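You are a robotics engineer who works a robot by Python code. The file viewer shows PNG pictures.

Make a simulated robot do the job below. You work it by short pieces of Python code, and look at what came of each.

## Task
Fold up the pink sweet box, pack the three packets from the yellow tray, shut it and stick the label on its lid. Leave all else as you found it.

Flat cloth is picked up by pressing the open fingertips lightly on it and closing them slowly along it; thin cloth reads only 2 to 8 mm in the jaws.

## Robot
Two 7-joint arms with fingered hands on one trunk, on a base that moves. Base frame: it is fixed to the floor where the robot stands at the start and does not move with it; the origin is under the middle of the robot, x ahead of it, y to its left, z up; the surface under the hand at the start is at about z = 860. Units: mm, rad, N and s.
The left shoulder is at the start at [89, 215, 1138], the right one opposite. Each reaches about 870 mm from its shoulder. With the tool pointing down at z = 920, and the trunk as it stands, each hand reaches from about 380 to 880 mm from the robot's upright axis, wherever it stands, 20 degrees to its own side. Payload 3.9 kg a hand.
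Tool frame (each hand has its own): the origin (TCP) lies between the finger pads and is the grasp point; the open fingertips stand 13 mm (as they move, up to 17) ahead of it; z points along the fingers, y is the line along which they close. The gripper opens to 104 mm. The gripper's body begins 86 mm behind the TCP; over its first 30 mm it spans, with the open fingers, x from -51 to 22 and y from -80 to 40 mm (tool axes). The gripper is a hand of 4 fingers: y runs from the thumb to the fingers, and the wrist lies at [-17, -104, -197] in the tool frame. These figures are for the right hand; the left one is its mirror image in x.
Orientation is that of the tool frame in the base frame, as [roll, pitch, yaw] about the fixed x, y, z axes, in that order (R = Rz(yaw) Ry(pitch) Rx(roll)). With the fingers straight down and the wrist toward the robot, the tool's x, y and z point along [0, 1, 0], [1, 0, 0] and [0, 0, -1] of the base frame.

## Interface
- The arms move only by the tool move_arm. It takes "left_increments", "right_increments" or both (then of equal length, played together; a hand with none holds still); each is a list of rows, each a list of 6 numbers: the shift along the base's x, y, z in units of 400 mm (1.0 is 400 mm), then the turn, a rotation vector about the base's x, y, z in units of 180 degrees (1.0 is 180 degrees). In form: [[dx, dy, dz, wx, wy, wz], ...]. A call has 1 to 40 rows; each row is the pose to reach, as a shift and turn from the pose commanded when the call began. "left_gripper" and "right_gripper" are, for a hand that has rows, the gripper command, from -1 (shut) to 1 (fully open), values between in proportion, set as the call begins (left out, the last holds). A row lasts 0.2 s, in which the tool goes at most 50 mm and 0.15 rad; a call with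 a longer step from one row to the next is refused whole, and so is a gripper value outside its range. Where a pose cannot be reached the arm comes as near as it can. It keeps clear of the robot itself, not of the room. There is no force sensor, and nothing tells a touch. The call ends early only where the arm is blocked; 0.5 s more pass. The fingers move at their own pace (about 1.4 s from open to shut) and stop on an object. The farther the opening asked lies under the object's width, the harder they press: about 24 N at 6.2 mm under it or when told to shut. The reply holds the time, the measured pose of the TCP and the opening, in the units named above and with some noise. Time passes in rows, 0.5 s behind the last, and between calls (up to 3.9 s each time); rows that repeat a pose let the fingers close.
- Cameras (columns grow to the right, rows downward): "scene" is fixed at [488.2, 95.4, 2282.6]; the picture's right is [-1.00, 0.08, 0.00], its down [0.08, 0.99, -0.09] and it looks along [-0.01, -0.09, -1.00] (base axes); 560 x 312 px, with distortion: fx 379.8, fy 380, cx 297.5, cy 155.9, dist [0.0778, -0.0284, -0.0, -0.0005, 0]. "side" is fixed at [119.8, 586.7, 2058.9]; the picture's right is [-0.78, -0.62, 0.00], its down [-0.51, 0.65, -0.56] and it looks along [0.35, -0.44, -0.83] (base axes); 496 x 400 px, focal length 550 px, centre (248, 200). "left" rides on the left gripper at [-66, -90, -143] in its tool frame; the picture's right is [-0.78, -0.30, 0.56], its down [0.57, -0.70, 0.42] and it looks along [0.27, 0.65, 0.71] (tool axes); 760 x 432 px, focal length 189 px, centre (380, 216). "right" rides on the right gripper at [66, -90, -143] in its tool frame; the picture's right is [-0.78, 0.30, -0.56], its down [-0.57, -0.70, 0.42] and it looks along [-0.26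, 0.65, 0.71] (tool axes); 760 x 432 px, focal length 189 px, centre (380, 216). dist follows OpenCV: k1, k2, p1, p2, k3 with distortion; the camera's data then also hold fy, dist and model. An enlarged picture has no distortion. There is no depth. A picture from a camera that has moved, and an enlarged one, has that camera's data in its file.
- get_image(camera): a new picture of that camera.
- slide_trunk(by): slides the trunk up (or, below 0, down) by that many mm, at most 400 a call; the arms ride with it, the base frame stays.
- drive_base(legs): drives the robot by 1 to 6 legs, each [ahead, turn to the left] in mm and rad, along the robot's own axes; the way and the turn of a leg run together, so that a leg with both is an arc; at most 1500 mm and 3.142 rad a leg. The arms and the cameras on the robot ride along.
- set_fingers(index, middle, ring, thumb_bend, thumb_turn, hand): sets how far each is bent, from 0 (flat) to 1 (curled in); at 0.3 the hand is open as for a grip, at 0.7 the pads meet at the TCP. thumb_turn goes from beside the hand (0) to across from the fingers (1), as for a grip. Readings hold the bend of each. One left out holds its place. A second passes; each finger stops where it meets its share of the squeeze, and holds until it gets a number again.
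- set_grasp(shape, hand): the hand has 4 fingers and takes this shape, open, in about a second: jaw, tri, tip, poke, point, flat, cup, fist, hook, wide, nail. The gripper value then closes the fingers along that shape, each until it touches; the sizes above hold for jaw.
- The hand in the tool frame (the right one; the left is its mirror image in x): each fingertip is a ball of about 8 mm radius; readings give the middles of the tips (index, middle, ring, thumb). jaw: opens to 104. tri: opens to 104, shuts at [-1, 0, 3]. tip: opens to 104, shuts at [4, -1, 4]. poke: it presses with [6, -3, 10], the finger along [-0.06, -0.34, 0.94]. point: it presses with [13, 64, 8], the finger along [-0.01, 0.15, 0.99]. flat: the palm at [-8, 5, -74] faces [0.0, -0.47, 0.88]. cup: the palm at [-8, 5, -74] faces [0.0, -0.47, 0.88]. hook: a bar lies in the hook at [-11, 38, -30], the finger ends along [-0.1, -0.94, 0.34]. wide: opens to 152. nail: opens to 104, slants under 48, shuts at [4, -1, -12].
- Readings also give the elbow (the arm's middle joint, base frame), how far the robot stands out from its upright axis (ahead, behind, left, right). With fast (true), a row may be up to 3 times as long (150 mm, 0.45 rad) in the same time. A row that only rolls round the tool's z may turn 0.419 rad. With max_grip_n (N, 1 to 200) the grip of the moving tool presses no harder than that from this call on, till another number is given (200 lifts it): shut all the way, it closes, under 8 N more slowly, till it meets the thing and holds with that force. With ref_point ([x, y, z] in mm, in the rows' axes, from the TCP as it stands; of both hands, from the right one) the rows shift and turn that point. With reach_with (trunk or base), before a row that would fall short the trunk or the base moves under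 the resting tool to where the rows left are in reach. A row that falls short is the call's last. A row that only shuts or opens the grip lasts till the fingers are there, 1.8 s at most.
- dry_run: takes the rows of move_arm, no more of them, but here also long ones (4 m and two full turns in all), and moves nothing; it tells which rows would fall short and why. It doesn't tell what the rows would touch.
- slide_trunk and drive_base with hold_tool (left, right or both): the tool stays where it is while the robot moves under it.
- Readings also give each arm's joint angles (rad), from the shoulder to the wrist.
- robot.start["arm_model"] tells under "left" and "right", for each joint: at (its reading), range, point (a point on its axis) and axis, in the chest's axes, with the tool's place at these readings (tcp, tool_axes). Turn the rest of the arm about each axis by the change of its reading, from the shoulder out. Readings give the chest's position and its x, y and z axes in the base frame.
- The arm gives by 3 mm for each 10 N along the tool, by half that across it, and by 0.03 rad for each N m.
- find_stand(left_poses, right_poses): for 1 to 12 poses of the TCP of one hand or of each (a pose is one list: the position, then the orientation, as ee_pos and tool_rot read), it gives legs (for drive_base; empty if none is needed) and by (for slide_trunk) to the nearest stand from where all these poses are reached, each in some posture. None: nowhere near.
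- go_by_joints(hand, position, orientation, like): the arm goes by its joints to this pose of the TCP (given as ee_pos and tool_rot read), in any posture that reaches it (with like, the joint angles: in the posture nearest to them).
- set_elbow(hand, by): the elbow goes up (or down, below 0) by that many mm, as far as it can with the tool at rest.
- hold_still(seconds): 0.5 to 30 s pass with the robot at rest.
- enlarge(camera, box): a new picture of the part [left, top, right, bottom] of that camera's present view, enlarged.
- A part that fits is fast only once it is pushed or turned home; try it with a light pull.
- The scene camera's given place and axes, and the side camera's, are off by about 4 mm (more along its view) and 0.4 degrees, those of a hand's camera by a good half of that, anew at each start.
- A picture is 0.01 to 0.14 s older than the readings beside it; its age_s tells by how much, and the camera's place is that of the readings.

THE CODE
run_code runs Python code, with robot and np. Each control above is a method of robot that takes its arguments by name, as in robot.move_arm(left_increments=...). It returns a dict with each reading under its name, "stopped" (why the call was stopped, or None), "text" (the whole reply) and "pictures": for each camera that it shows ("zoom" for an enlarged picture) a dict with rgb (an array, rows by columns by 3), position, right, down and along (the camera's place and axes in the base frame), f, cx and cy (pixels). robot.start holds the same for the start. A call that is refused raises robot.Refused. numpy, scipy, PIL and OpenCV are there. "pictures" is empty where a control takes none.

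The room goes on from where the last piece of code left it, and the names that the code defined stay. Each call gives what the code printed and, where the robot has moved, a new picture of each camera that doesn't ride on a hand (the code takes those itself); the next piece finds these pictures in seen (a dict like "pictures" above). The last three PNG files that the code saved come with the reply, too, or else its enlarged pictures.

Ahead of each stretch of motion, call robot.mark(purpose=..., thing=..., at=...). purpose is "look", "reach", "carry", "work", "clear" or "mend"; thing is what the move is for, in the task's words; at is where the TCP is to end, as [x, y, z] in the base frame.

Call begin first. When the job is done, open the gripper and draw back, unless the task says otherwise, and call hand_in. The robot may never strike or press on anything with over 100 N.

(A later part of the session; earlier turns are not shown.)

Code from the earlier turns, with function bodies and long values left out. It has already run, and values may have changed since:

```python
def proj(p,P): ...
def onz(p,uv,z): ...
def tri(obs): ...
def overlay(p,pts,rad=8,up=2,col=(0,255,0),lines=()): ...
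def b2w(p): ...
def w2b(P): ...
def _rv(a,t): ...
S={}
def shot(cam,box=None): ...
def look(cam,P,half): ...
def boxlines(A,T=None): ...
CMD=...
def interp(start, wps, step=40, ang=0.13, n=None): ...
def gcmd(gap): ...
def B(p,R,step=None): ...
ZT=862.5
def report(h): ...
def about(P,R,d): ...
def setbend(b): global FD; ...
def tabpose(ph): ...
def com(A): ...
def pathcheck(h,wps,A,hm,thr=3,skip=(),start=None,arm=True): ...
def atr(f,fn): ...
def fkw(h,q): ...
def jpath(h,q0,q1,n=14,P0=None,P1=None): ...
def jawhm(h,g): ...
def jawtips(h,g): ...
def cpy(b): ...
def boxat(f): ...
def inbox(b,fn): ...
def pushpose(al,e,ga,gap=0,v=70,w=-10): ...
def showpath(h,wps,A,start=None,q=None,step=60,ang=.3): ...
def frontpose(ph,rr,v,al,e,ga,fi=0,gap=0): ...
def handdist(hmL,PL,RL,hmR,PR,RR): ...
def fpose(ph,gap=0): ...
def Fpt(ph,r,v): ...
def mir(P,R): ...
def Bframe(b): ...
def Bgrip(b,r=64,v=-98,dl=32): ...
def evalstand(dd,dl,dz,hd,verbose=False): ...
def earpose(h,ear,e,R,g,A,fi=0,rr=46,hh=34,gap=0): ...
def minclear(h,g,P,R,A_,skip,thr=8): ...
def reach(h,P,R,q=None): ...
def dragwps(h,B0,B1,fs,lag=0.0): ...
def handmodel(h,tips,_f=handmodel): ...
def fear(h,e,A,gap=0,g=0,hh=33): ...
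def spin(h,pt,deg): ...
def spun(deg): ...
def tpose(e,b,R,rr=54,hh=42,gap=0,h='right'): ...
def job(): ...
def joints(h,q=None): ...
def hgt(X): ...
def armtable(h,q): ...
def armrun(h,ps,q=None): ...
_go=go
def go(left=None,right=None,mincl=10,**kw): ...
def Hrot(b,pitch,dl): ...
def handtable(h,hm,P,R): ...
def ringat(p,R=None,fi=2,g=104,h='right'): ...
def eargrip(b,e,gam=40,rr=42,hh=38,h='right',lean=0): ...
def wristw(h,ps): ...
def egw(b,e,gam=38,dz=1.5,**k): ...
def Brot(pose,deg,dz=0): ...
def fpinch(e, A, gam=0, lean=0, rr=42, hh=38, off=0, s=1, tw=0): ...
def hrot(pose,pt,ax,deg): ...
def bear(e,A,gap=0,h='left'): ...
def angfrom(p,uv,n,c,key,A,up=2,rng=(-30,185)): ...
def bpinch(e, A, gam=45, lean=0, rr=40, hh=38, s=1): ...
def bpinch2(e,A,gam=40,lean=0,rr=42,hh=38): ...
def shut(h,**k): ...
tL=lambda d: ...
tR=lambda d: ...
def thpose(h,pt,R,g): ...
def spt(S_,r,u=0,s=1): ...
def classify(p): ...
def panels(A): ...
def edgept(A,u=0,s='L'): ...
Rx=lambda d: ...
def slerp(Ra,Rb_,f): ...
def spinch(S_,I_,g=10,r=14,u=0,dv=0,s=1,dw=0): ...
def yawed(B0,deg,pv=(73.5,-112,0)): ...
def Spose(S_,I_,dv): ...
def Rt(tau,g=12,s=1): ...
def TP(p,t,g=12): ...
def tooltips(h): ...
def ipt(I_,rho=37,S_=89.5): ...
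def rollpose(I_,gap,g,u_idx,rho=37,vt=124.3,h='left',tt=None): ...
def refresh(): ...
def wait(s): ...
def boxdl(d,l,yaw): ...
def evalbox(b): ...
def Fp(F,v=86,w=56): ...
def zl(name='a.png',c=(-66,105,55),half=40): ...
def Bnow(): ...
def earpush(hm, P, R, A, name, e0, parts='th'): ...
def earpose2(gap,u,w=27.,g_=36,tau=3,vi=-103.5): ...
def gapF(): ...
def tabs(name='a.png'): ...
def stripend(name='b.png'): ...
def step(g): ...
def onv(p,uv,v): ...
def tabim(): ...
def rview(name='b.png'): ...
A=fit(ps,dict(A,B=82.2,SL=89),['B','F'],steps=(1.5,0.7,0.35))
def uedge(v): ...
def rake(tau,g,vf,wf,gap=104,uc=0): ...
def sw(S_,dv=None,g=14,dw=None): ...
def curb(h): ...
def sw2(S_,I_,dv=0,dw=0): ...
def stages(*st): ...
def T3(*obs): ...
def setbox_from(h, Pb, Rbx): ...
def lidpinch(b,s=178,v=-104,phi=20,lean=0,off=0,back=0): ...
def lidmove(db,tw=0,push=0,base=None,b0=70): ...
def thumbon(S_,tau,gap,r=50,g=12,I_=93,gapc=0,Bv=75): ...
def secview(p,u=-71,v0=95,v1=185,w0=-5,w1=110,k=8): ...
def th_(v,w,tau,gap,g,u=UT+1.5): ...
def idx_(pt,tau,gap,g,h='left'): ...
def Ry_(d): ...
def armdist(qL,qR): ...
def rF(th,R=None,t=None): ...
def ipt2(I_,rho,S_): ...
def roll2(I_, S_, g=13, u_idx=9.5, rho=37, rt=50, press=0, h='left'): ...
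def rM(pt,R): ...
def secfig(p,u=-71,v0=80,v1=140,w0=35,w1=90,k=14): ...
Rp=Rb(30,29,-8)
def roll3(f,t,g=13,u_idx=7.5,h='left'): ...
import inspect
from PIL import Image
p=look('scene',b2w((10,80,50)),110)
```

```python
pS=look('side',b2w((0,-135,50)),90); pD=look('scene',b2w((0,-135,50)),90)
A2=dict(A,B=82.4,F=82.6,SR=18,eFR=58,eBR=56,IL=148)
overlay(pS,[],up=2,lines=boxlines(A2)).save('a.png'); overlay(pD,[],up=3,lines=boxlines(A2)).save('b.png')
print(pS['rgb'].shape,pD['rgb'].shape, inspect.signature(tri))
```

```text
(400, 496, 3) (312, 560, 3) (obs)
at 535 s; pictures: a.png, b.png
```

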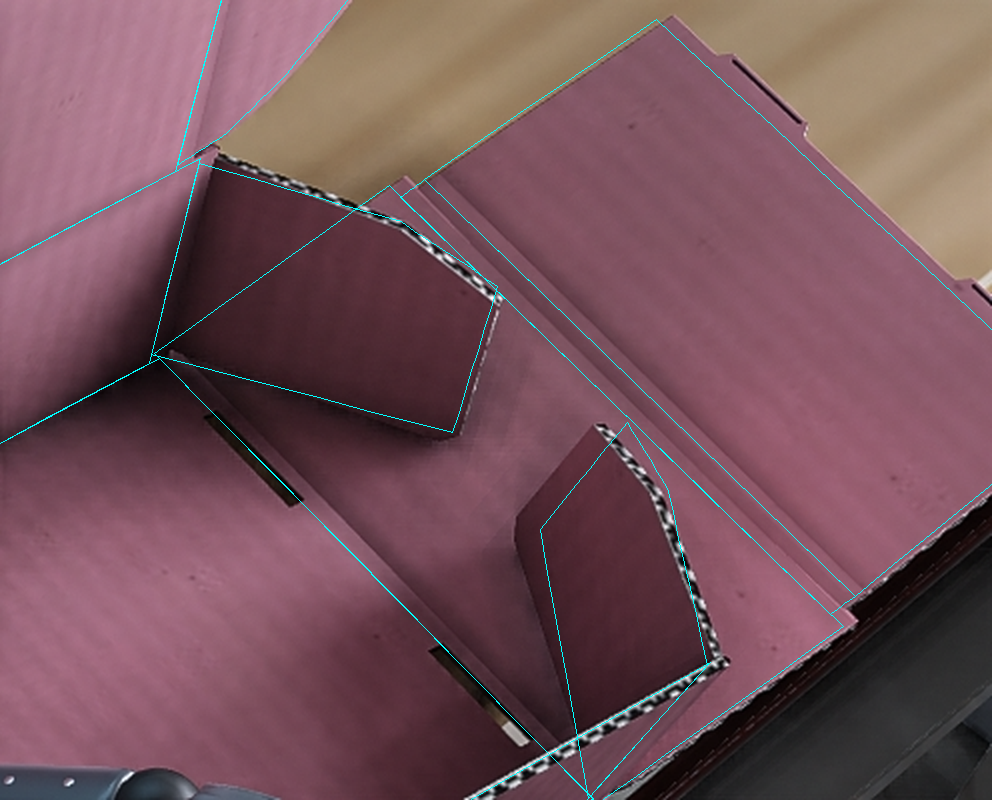

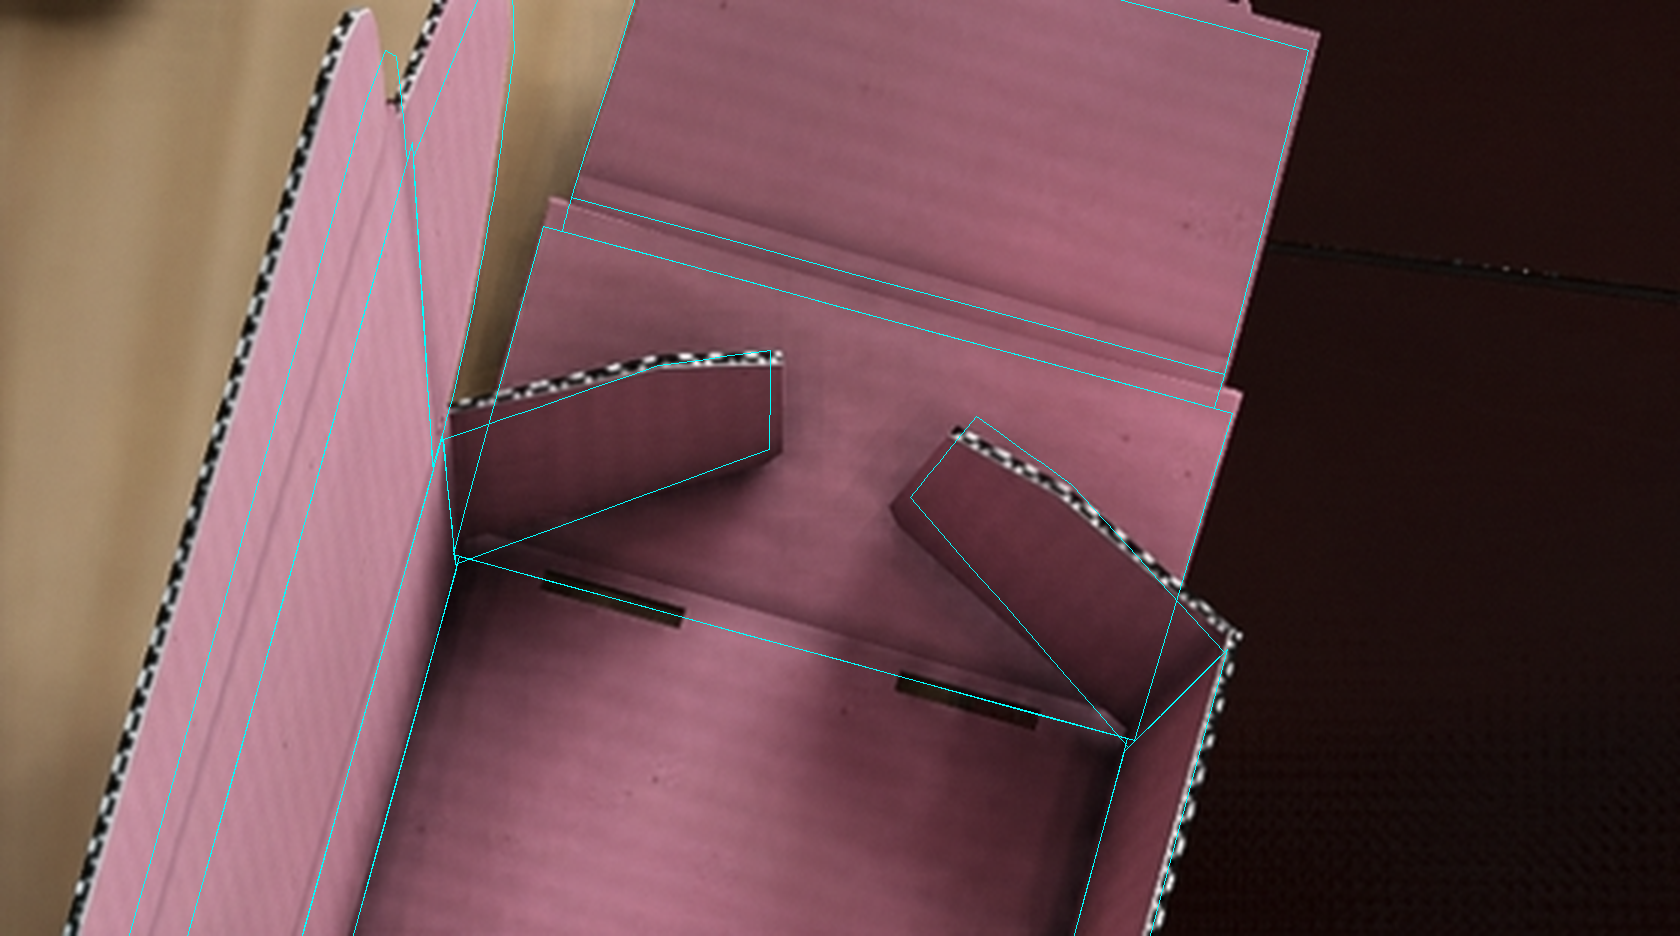

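```python
E={}
for n,a,b in (('Broot',(217,155),(448,408)),('Bcor',(402,222),(655,360)),('Btip',(499,298),(781,357)),('Bbot',(459,434),(782,452)),('Froot',(722,660),(1238,635)),('Fcor',(657,493),(1058,489)),('Ftip',(600,427),(954,431)),('Fbot',(514,541),(889,506)),('slotB1',(212,414),(543,580)),('slotB2',(297,503),(684,618)),('slotF1',(435,650),(897,682)),('slotF2',(524,743),(1037,719)),('wallB',(406,177),(550,197)),('wallF',(858,622),(1243,392)),('Icor',(672,16),None)):
    if b is None: continue
    r=tri([(pS,np.array(a)/2),(pD,np.array(b)/3)]); X=r[0] if isinstance(r,tuple) else r
    E[n]=w2b(X); print(n,E[n].round(1), r[1] if isinstance(r,tuple) else '')
```

```text
Broot [  83.3 -119.6   63.5] [0.26 0.26]
Bcor [  45.1 -139.8   66.6] [0.05 0.05]
Btip [  20.6 -150.7   58.2] [0.35 0.35]
Bbot [  13.9 -149.8   14.9] [0.21 0.21]
Froot [ -83.2 -115.2   67.7] [0.53 0.53]
Fcor [ -41.  -136.8   64.5] [0.19 0.19]
Ftip [ -17.7 -146.2   55.9] [0.24 0.24]
Fbot [ -11.1 -149.4    2.4] [0.64 0.64]
slotB1 [  55.1 -115.6   -0.6] [0.12 0.12]
slotB2 [  24.3 -114.9    0.3] [0.38 0.38]
slotF1 [ -23.2 -114.6   -1.4] [0.1 0.1]
slotF2 [ -53.6 -114.2   -0.9] [0.6 0.6]
wallB [  75.6 -187.7   20.6] [0.31 0.31]
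wallF [ -75.7 -185.7   21.4] [0.5 0.5]
at 535 s; pictures: none, as the robot has not moved
```

```python
def two(pT,pF,fi=1,rho=0,h='right'):
    # thumb tip centre at pT, finger fi at pF; rho: roll about the line
    pT=np.array(pT,float); pF=np.array(pF,float); d=pF-pT; L=np.linalg.norm(d)
    gs=np.arange(0,104.1,0.25); gap=gs[np.argmin([abs(np.linalg.norm(jawtips(h,g)[fi]-jawtips(h,g)[3])-L) for g in gs])]
    tt=jawtips(h,gap); e=tt[fi]-tt[3]; e/=np.linalg.norm(e); d/=L
    def fr(y,z): z=z-y*(z@y); z/=np.linalg.norm(z); return np.stack([np.cross(y,z),y,z],1)
    R=_rv(d,np.radians(rho))@fr(d,np.array([0,0,-1.]))@fr(e,np.array([0,0,1.])).T
    return (pT+pF)/2-R@(tt[fi]+tt[3])/2,R,float(gap)
qR=np.array(S['right_joint angles'])
for fi in (0,1):
  for rho in (-15,0,15):
    P,R,gap=two((-48,-133.5,95),(52,-136,95),fi,rho)
    wps=[B(*rM((-62,95,115),Rp)),B(P+[0,40,25],R),B(P,R),B(P+[0,15,-30],R)]
    o,q=armrun('right',interp(CMD['right'],wps,40,0.2))
    print(fi,rho,gap,R[:,2].round(2),o[-1],min(x[1] for x in o),q.round(2))
print(S['right_elbow'],[ (j['range']) for j in robot.start['arm_model']['right']['joints']] if 'joints' in robot.start['arm_model']['right'] else robot.start['arm_model']['right'].keys())
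```

```text
0 -15 83.5 [ 0.02 -0.26 -0.97] (170, np.float64(0.26), 0) 0.15 [ 0.05 -0.14 -0.59  1.82 -0.82 -1.72  0.8 ]
0 0 83.5 [ 0.02 -0.   -1.  ] (580, np.float64(0.38), 0) 0.22 [-0.03 -0.03 -0.58  2.   -0.61 -1.62  0.92]
0 15 83.5 [ 0.03  0.26 -0.97] (580, np.float64(0.36), 0) 0.27 [-0.1   0.16 -0.58  2.15 -0.37 -1.46  1.12]
1 -15 83.5 [ 0.02 -0.26 -0.97] (584, np.float64(0.32), 0) 0.17 [ 0.06 -0.08 -0.61  1.88 -0.68 -1.67  0.64]
1 0 83.5 [ 0.03 -0.   -1.  ] (579, np.float64(0.44), 0) 0.25 [-0.    0.09 -0.61  2.06 -0.44 -1.56  0.82]
1 15 83.5 [ 0.03  0.26 -0.97] (589, np.float64(0.32), 0) 0.23 [-0.06  0.33 -0.61  2.19 -0.22 -1.36  1.06]
[9.2, -544.0, 1031.3] dict_keys(['at', 'range', 'point', 'axis', 'slides', 'tcp', 'tool_axes'])
at 535 s; pictures: none, as the robot has not moved
```

```python
robot.mark(purpose='reach',thing='right ears of the box',at=b2w((2,-130,92)).tolist())
PL,RL=curb('left')
P,R,gap=two((-48,-133.5,90),(52,-136,90),1,0)
L_,R_=stages(([B((13.3,106.8,42),RL)],[B(*rM((-59,106,108),Rp))]),(None,[B((-45,20,125),slerp(Rp,R,0.55)),B(P+[0,25,22],R),B(P,R)]))
r=go(left=L_,right=R_,lg=gcmd(18),rg=gcmd(gap),ang=0.14)
report('left');report('right')
pR=shot('right'); Image.fromarray(pR['rgb']).resize((1520,864)).save('a.png')
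pS=look('side',b2w((0,-135,50)),90); pD=look('scene',b2w((0,-135,50)),90)
Image.fromarray(pS['rgb']).resize((992,800)).save('b.png'); Image.fromarray(pD['rgb']).resize((1680,936)).save('c.png')
```

```text
left arm over table 131 margin 0.71
right arm over table 580 margin 0.3
t 537.0 rows 10
left tcp [ 10.4 107.4  46.2] err [-2.9  0.6  4.2] [-0.3 -0.3 -0.1] gap 21.9 tips [[2.0, 85.8, 45.1], [21.6, 87.5, 48.7], [40.1, 91.4, 56.2], [11.3, 120.6, 43.0]] q [ 0.64  0.69 -0.61  1.49  1.7  -1.3  -1.48]
right tcp [   2.7 -132.7   93.2] err [ 1.  -3.3  0.2] [ 0.   0.2 -0.4] gap 0.0 tips [[8.2, -125.0, 90.3], [10.0, -142.9, 89.4], [8.2, -161.9, 93.4], [-3.6, -134.3, 89.0]] q [ 0.19  0.52 -0.76  2.22 -0.11 -1.71  1.16]
left tcp [ 10.4 107.5  46.2] err [-2.9  0.7  4.2] [-0.3 -0.3 -0.1] gap 21.9 tips [[2.0, 85.8, 45.1], [21.6, 87.6, 48.7], [40.1, 91.4, 56.2], [11.3, 120.6, 43.0]] q [ 0.64  0.69 -0.61  1.49  1.7  -1.3  -1.48]
right tcp [   2.7 -132.7   93.2] err [ 1.  -3.3  0.2] [ 0.   0.2 -0.4] gap 0.0 tips [[8.2, -125.0, 90.3], [10.0, -142.9, 89.4], [8.2, -161.9, 93.4], [-3.6, -134.3, 89.0]] q [ 0.19  0.52 -0.76  2.22 -0.11 -1.71  1.16]
at 537 s; pictures: scene, side, a.png, b.png, c.png
```

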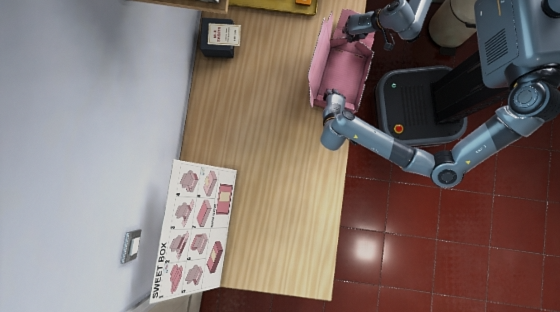

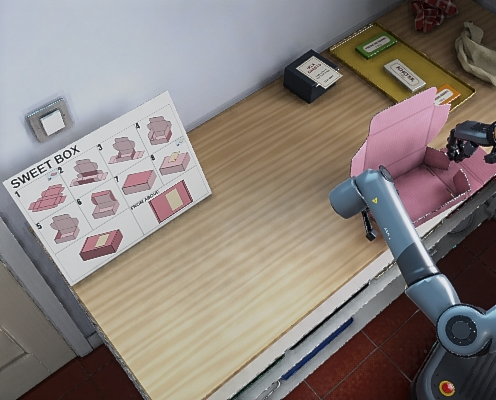

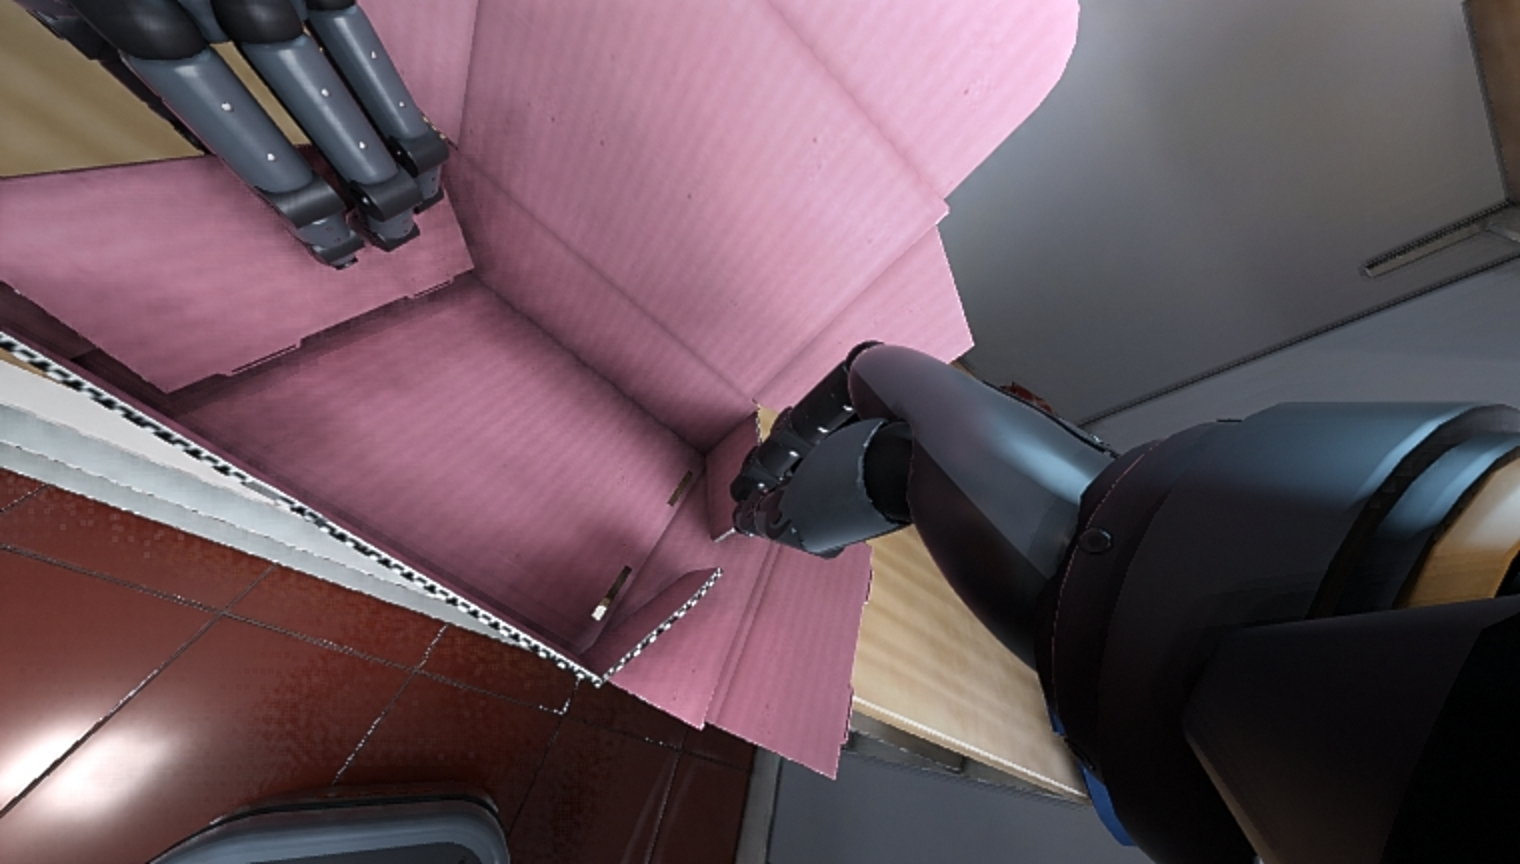

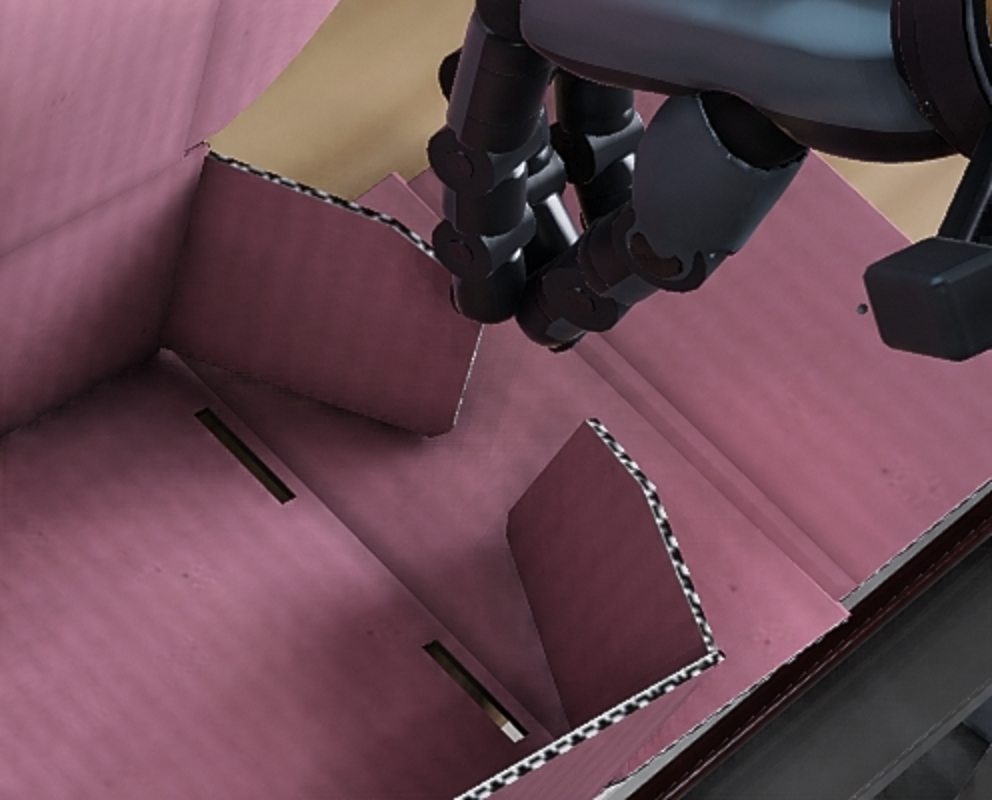

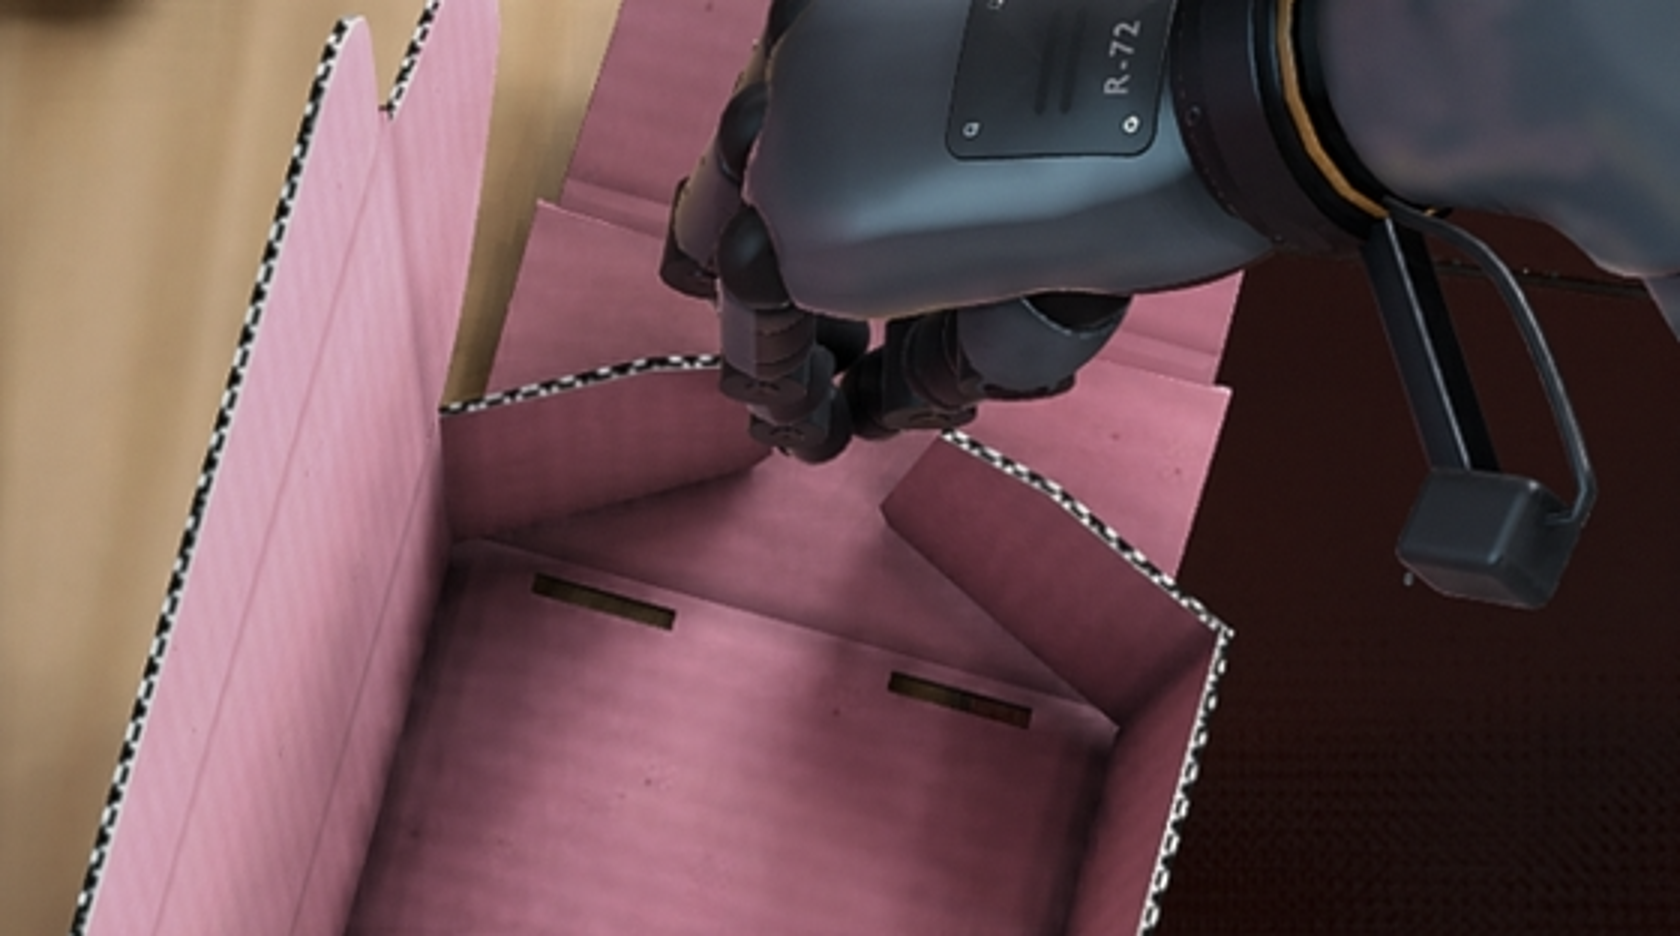

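```python
print(gap,gcmd(gap),gcmd(18)); print(r['text']); print(S['right_bend'],S['right_shape'])
import dis
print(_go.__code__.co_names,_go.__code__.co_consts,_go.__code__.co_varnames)
```

```text
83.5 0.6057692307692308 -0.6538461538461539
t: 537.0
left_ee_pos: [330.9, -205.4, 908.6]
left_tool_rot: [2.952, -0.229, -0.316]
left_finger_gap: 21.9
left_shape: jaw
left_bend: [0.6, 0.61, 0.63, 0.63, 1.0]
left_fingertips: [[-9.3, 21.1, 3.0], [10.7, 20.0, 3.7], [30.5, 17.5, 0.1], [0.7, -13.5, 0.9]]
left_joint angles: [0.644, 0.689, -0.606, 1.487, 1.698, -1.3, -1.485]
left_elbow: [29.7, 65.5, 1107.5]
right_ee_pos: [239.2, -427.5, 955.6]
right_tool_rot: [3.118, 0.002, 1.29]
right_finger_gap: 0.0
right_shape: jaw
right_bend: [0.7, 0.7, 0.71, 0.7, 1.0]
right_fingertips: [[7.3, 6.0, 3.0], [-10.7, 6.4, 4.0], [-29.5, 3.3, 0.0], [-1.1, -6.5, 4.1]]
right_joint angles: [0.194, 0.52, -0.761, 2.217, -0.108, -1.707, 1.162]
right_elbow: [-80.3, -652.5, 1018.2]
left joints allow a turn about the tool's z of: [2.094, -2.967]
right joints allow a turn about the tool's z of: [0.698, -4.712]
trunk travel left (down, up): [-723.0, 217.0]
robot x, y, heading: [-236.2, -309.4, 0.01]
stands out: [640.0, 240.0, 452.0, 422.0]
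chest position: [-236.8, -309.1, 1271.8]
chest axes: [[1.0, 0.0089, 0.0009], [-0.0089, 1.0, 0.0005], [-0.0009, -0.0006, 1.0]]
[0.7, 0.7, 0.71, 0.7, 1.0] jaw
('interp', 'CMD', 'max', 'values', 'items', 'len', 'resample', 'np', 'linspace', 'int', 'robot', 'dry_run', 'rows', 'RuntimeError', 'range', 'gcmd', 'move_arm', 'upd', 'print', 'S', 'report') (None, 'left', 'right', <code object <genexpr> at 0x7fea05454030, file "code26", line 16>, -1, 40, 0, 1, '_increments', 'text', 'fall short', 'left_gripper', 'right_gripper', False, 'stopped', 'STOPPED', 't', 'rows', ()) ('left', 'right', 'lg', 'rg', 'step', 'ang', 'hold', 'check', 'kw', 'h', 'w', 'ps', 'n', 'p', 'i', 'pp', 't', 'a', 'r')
at 537 s; pictures: none, as the robot has not moved
```

```python
pRz=look('right',b2w((-20,-125,55)),70); Image.fromarray(pRz['rgb']).resize((1520,864)).save('a.png')
obsS={'Broot':(208,153),'Bcor':(394,220),'Froot':(716,656),'Fcor':(650,489),'Ftip':(592,421),'slotF1':(430,645),'slotF2':(519,738),'slotB1':(201,411),'slotB2':(290,500)}
obsD={'Broot':(441,412),'Bcor':(647,363),'Froot':(1229,632),'Fcor':(1051,490),'Ftip':(945,432),'slotF1':(890,681),'slotF2':(1030,718),'slotB1':(535,584),'slotB2':(674,620)}
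for n in obsS:
    X=tri([(pS,np.array(obsS[n])/2),(pD,np.array(obsD[n])/3)])[0]; print(n,w2b(X).round(1),(proj(pRz,X)[0]*2).round())
```

```text
Broot [  84.5 -118.1   63.9] [984.  -9.]
Bcor [  46.5 -138.8   66.4] [1003.  169.]
Froot [ -81.4 -115.8   66.6] [492. 830.]
Fcor [ -39.6 -136.    65. ] [786. 581.]
Ftip [ -15.9 -145.1   56.9] [873. 480.]
slotF1 [ -21.7 -114.2   -1. ] [588. 474.]
slotF2 [ -52.1 -113.9   -0.6] [487. 628.]
slotB1 [  56.6 -113.8    0.1] [779. 177.]
slotB2 [  26.1 -114.3   -0.2] [715. 279.]
at 537 s; pictures: a.png
```

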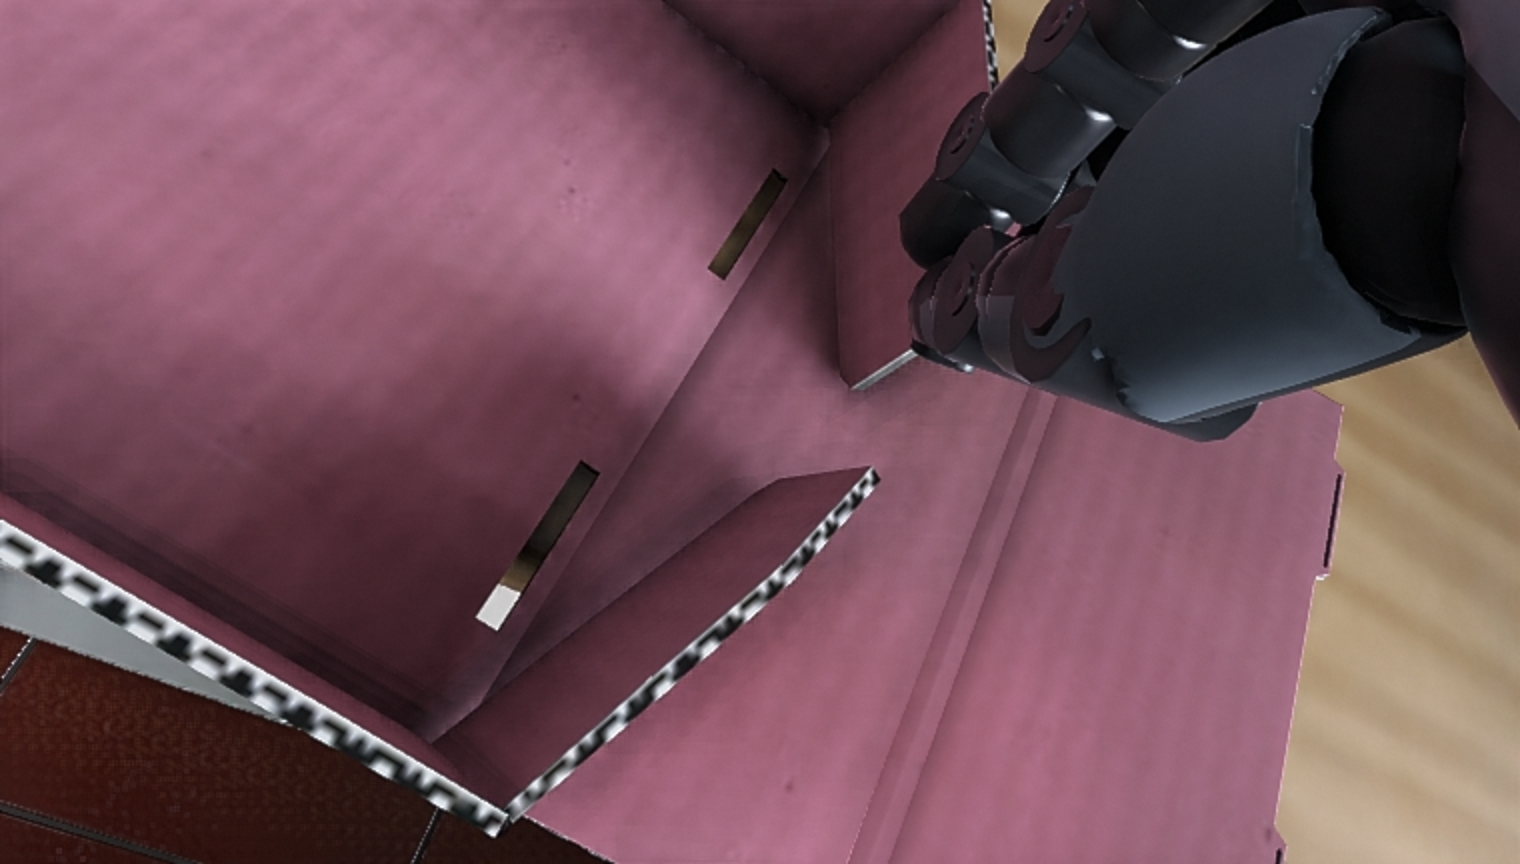

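```python
pT0=np.array([-46.8,-132.5,0]); pF0=np.array([53.5,-135,0])
P,R,gap=two(pT0+[0,0,80],pF0+[0,0,80.5],1,0); print(gap)
r=go(right=[B(P+[0,0,6],R,2),B(P,R,2)],rg=gap,hold=1)
pRz=look('right',b2w((0,-125,60)),80); Image.fromarray(pRz['rgb']).resize((1520,864)).save('a.png')
pS=look('side',b2w((0,-135,60)),90); pD=look('scene',b2w((0,-135,60)),90)
Image.fromarray(pS['rgb']).resize((992,800)).save('b.png'); Image.fromarray(pD['rgb']).resize((1120,624)).save('c.png')
```

```text
83.75
right arm over table 597 margin 0.31
t 538.7 rows 7
right tcp [   2.8 -129.6   81.5] err [-0.2 -1.2 -1.8] [ 0.1  0.1 -0.4] gap 83.6 tips [[51.7, -115.5, 78.9], [53.4, -136.3, 78.8], [54.0, -160.4, 82.4], [-47.8, -133.4, 76.4]] q [ 0.18  0.52 -0.78  2.19 -0.13 -1.67  1.18]
at 539 s; pictures: scene, side, a.png, b.png, c.png
```

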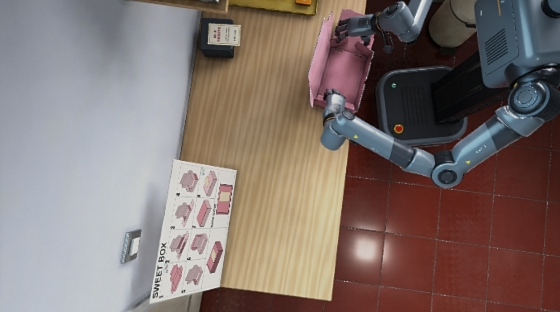

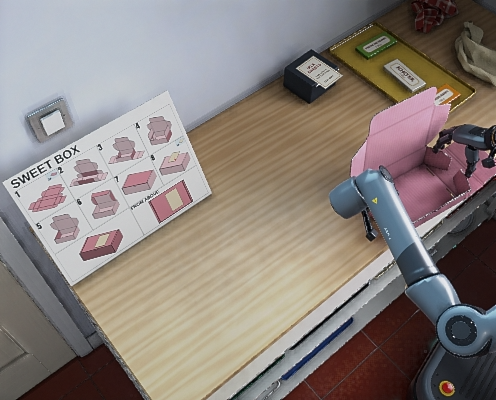

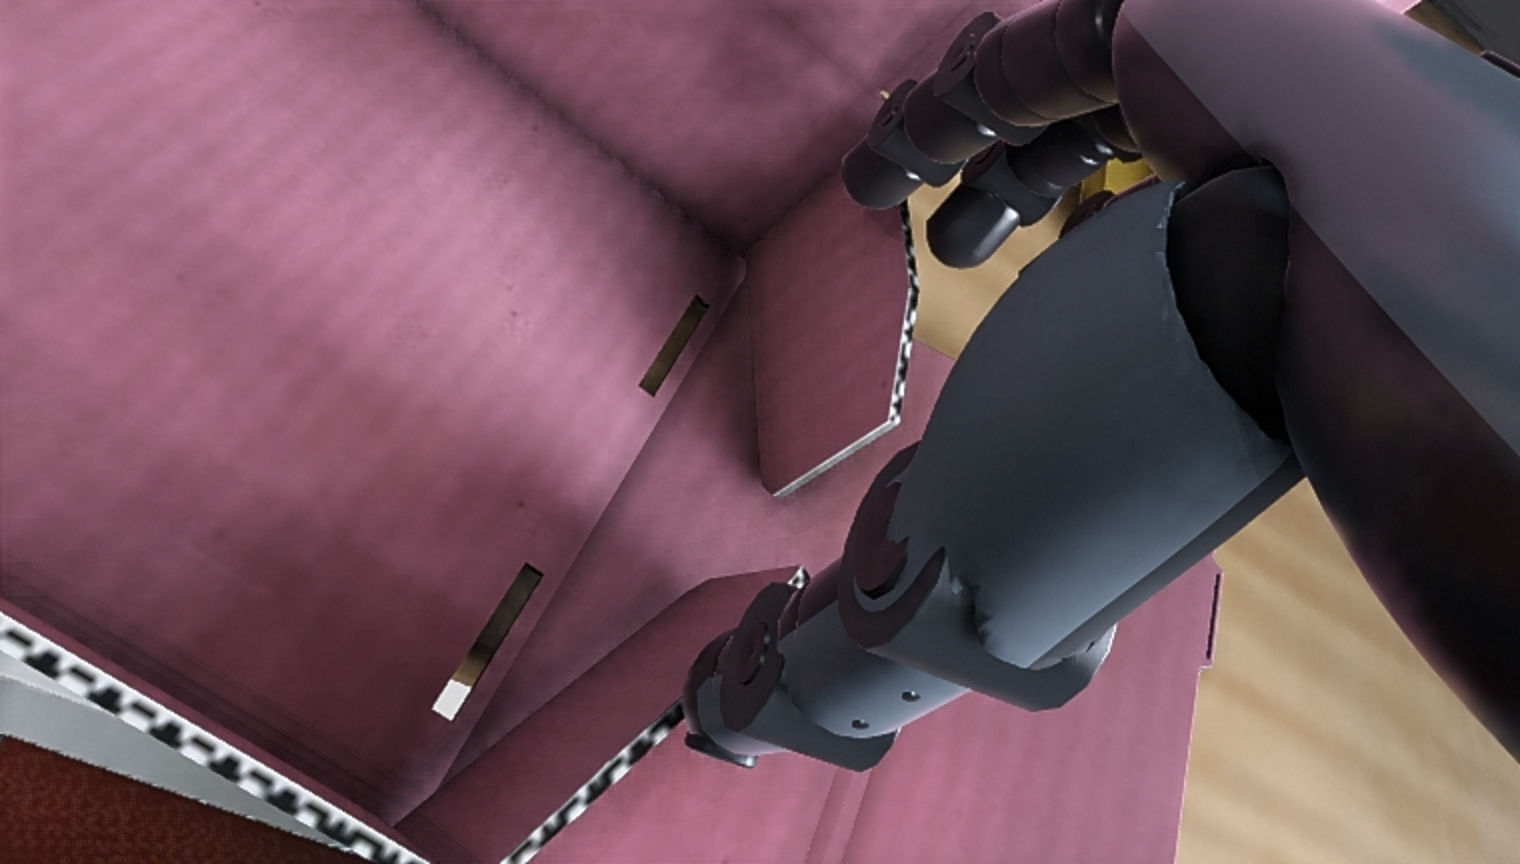

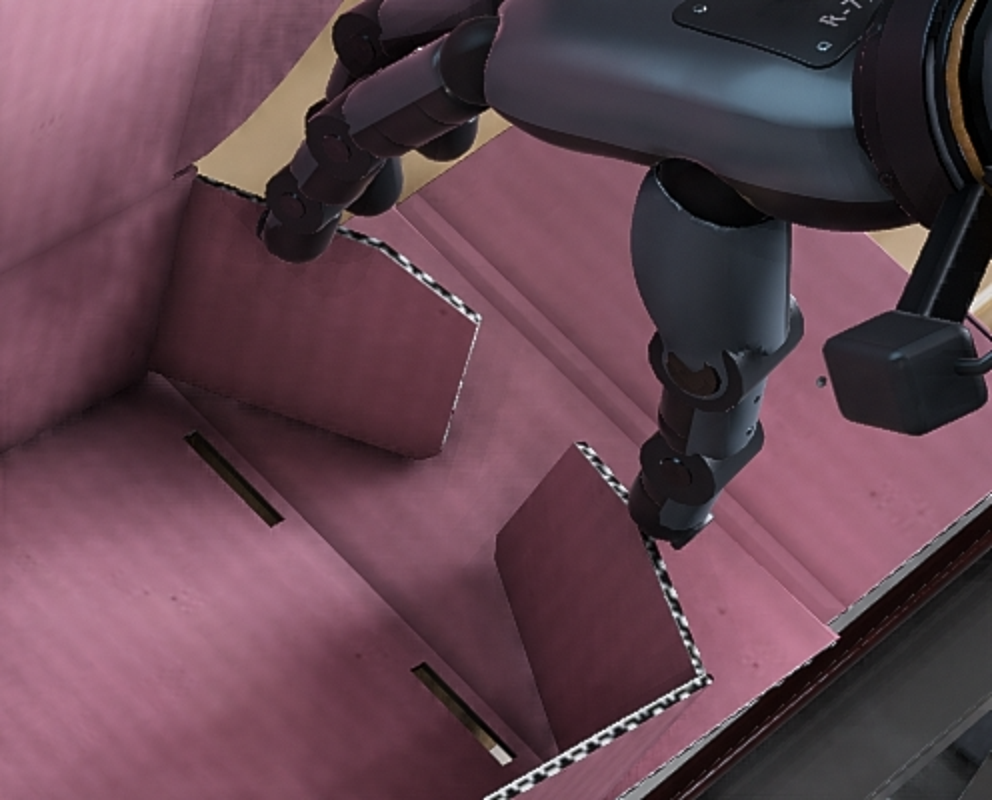

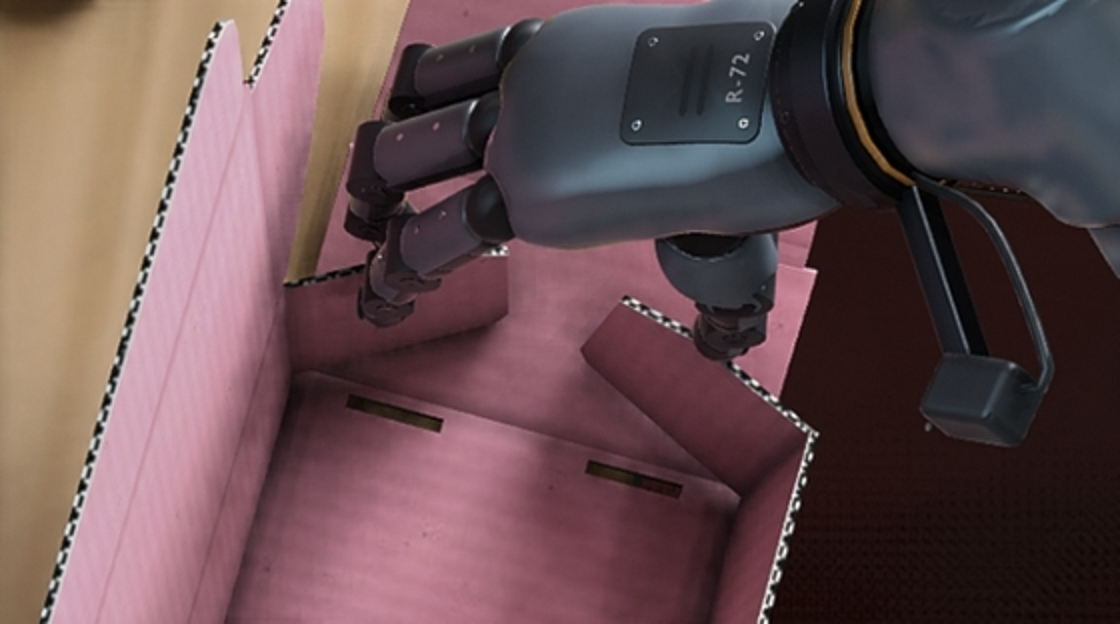

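```python
robot.mark(purpose='work',thing='right ears, front and back walls of the box',at=b2w((2,-118,70)).tolist())
P,R,gap=two(pT0+[0,0.5,66.5],pF0+[0,0.5,66],1,0)
r=go(right=[B(P,R,8)])
P,R,gap=two((-41,-126,63),(46,-127.5,62),1,0); print(gap)
r=go(right=[B(P,R,5)],rg=gap)
pRz=look('right',b2w((0,-125,60)),80); Image.fromarray(pRz['rgb']).resize((1520,864)).save('a.png')
pS=look('side',b2w((0,-135,60)),90); pD=look('scene',b2w((0,-135,60)),90)
Image.fromarray(pS['rgb']).resize((992,800)).save('b.png'); Image.fromarray(pD['rgb']).resize((1120,624)).save('c.png'); report('left')
```

```text
right arm over table 611 margin 0.34
t 539.6 rows 2
right tcp [   4.5 -129.5   77.2] err [ 1.5 -1.6  7.9] [ 0.1 -0.6 -0.5] gap 84.1 tips [[53.4, -115.6, 74.7], [53.9, -137.1, 74.8], [55.7, -160.4, 78.1], [-46.5, -134.8, 72.6]] q [ 0.18  0.52 -0.78  2.17 -0.14 -1.65  1.18]
70.25
right arm over table 612 margin 0.37
t 540.6 rows 2
right tcp [   4.6 -122.2   76.6] err [ 2.4 -0.8 10.7] [ 0.4 -1.4 -0.6] gap 74.5 tips [[46.2, -107.2, 74.2], [51.7, -128.3, 76.4], [50.0, -150.5, 78.7], [-38.9, -127.2, 71.7]] q [ 0.19  0.51 -0.79  2.16 -0.15 -1.63  1.18]
left tcp [  9.9 107.4  46.4] err [-3.4  0.6  4.4] [-0.2 -0.4  0. ] gap 21.3 tips [[2.3, 86.8, 43.7], [20.7, 88.6, 48.0], [39.6, 91.4, 56.5], [10.8, 120.5, 43.2]] q [ 0.65  0.69 -0.61  1.48  1.7  -1.3  -1.49]
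at 541 s; pictures: scene, side, a.png, b.png, c.png
```

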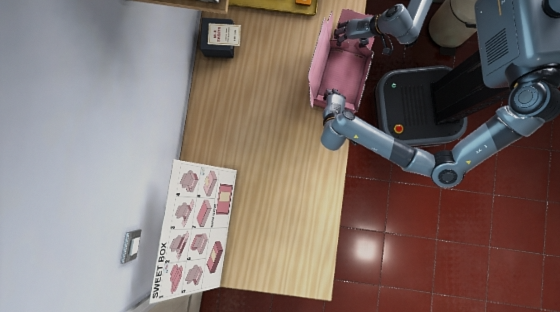

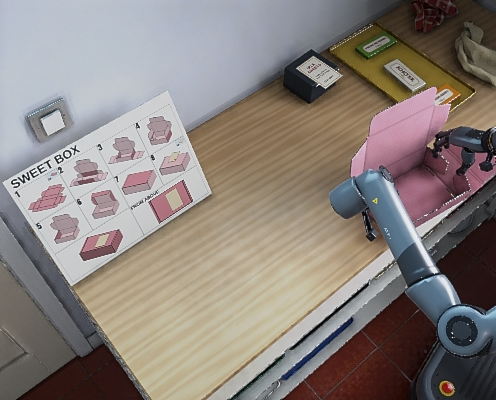

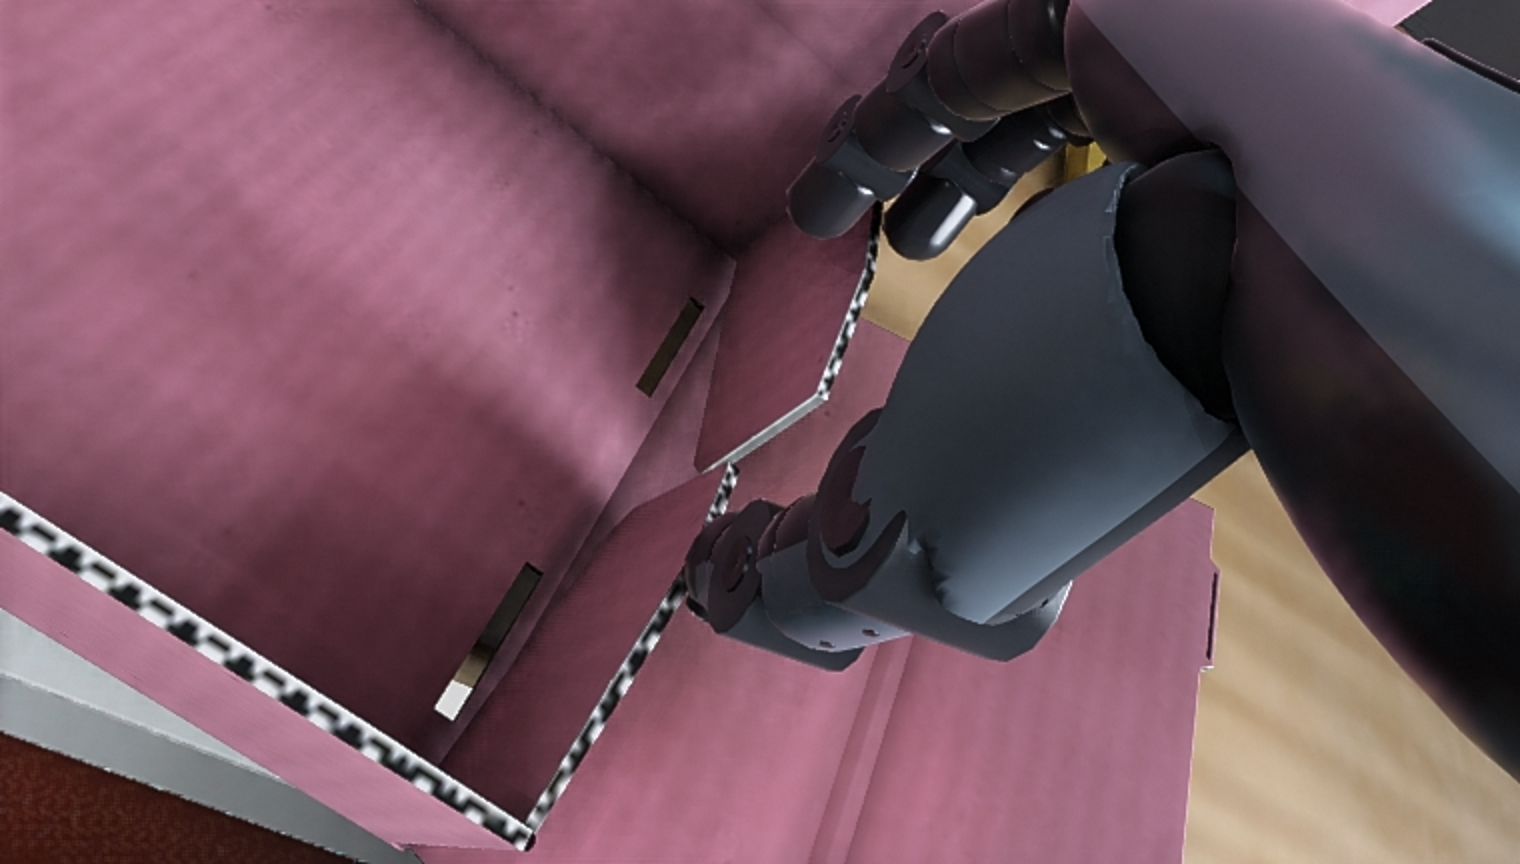

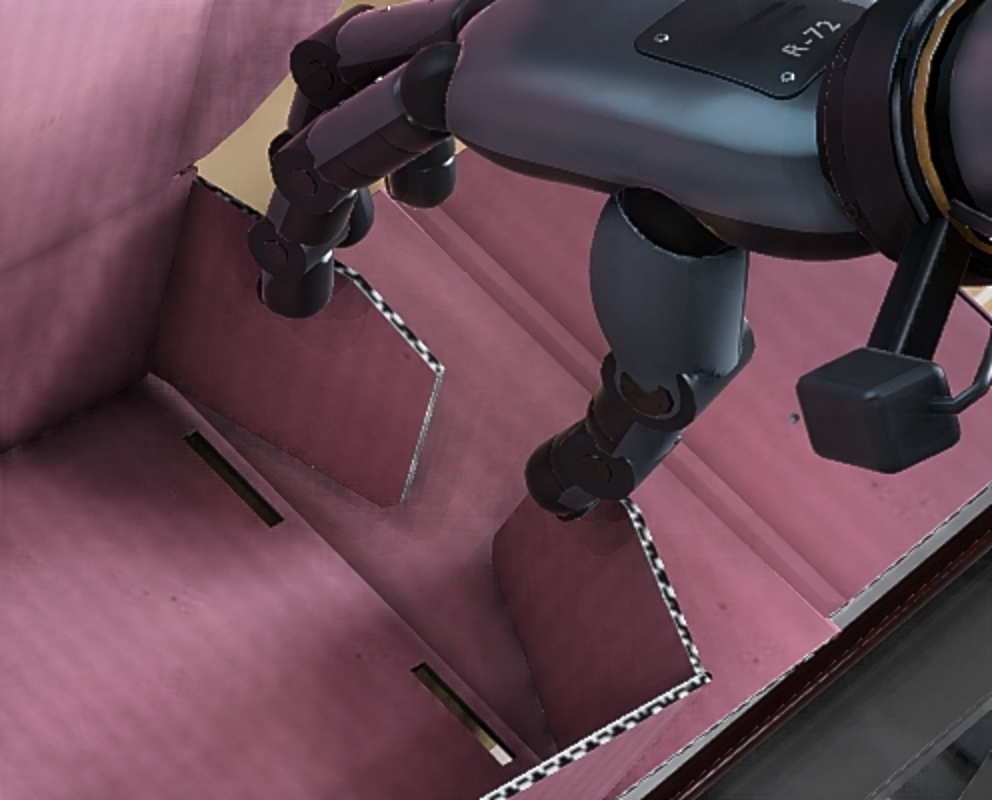

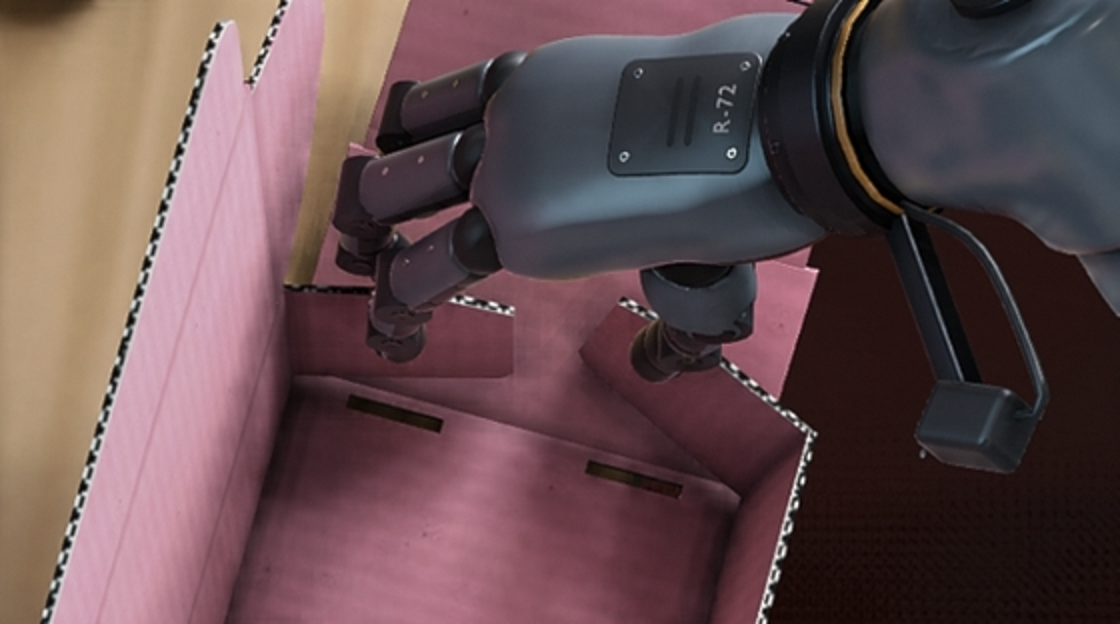

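```python
pRz=look('right',b2w((0,-125,60)),80); Image.fromarray(pRz['rgb']).resize((1520,864)).save('a.png')
pS=look('side',b2w((0,-135,60)),90); Image.fromarray(pS['rgb']).resize((992,800)).save('b.png')
q=robot.get_image(camera='right'); print(q['text'][:1500])
```

```text
taken
at 541 s; pictures: a.png, b.png
```

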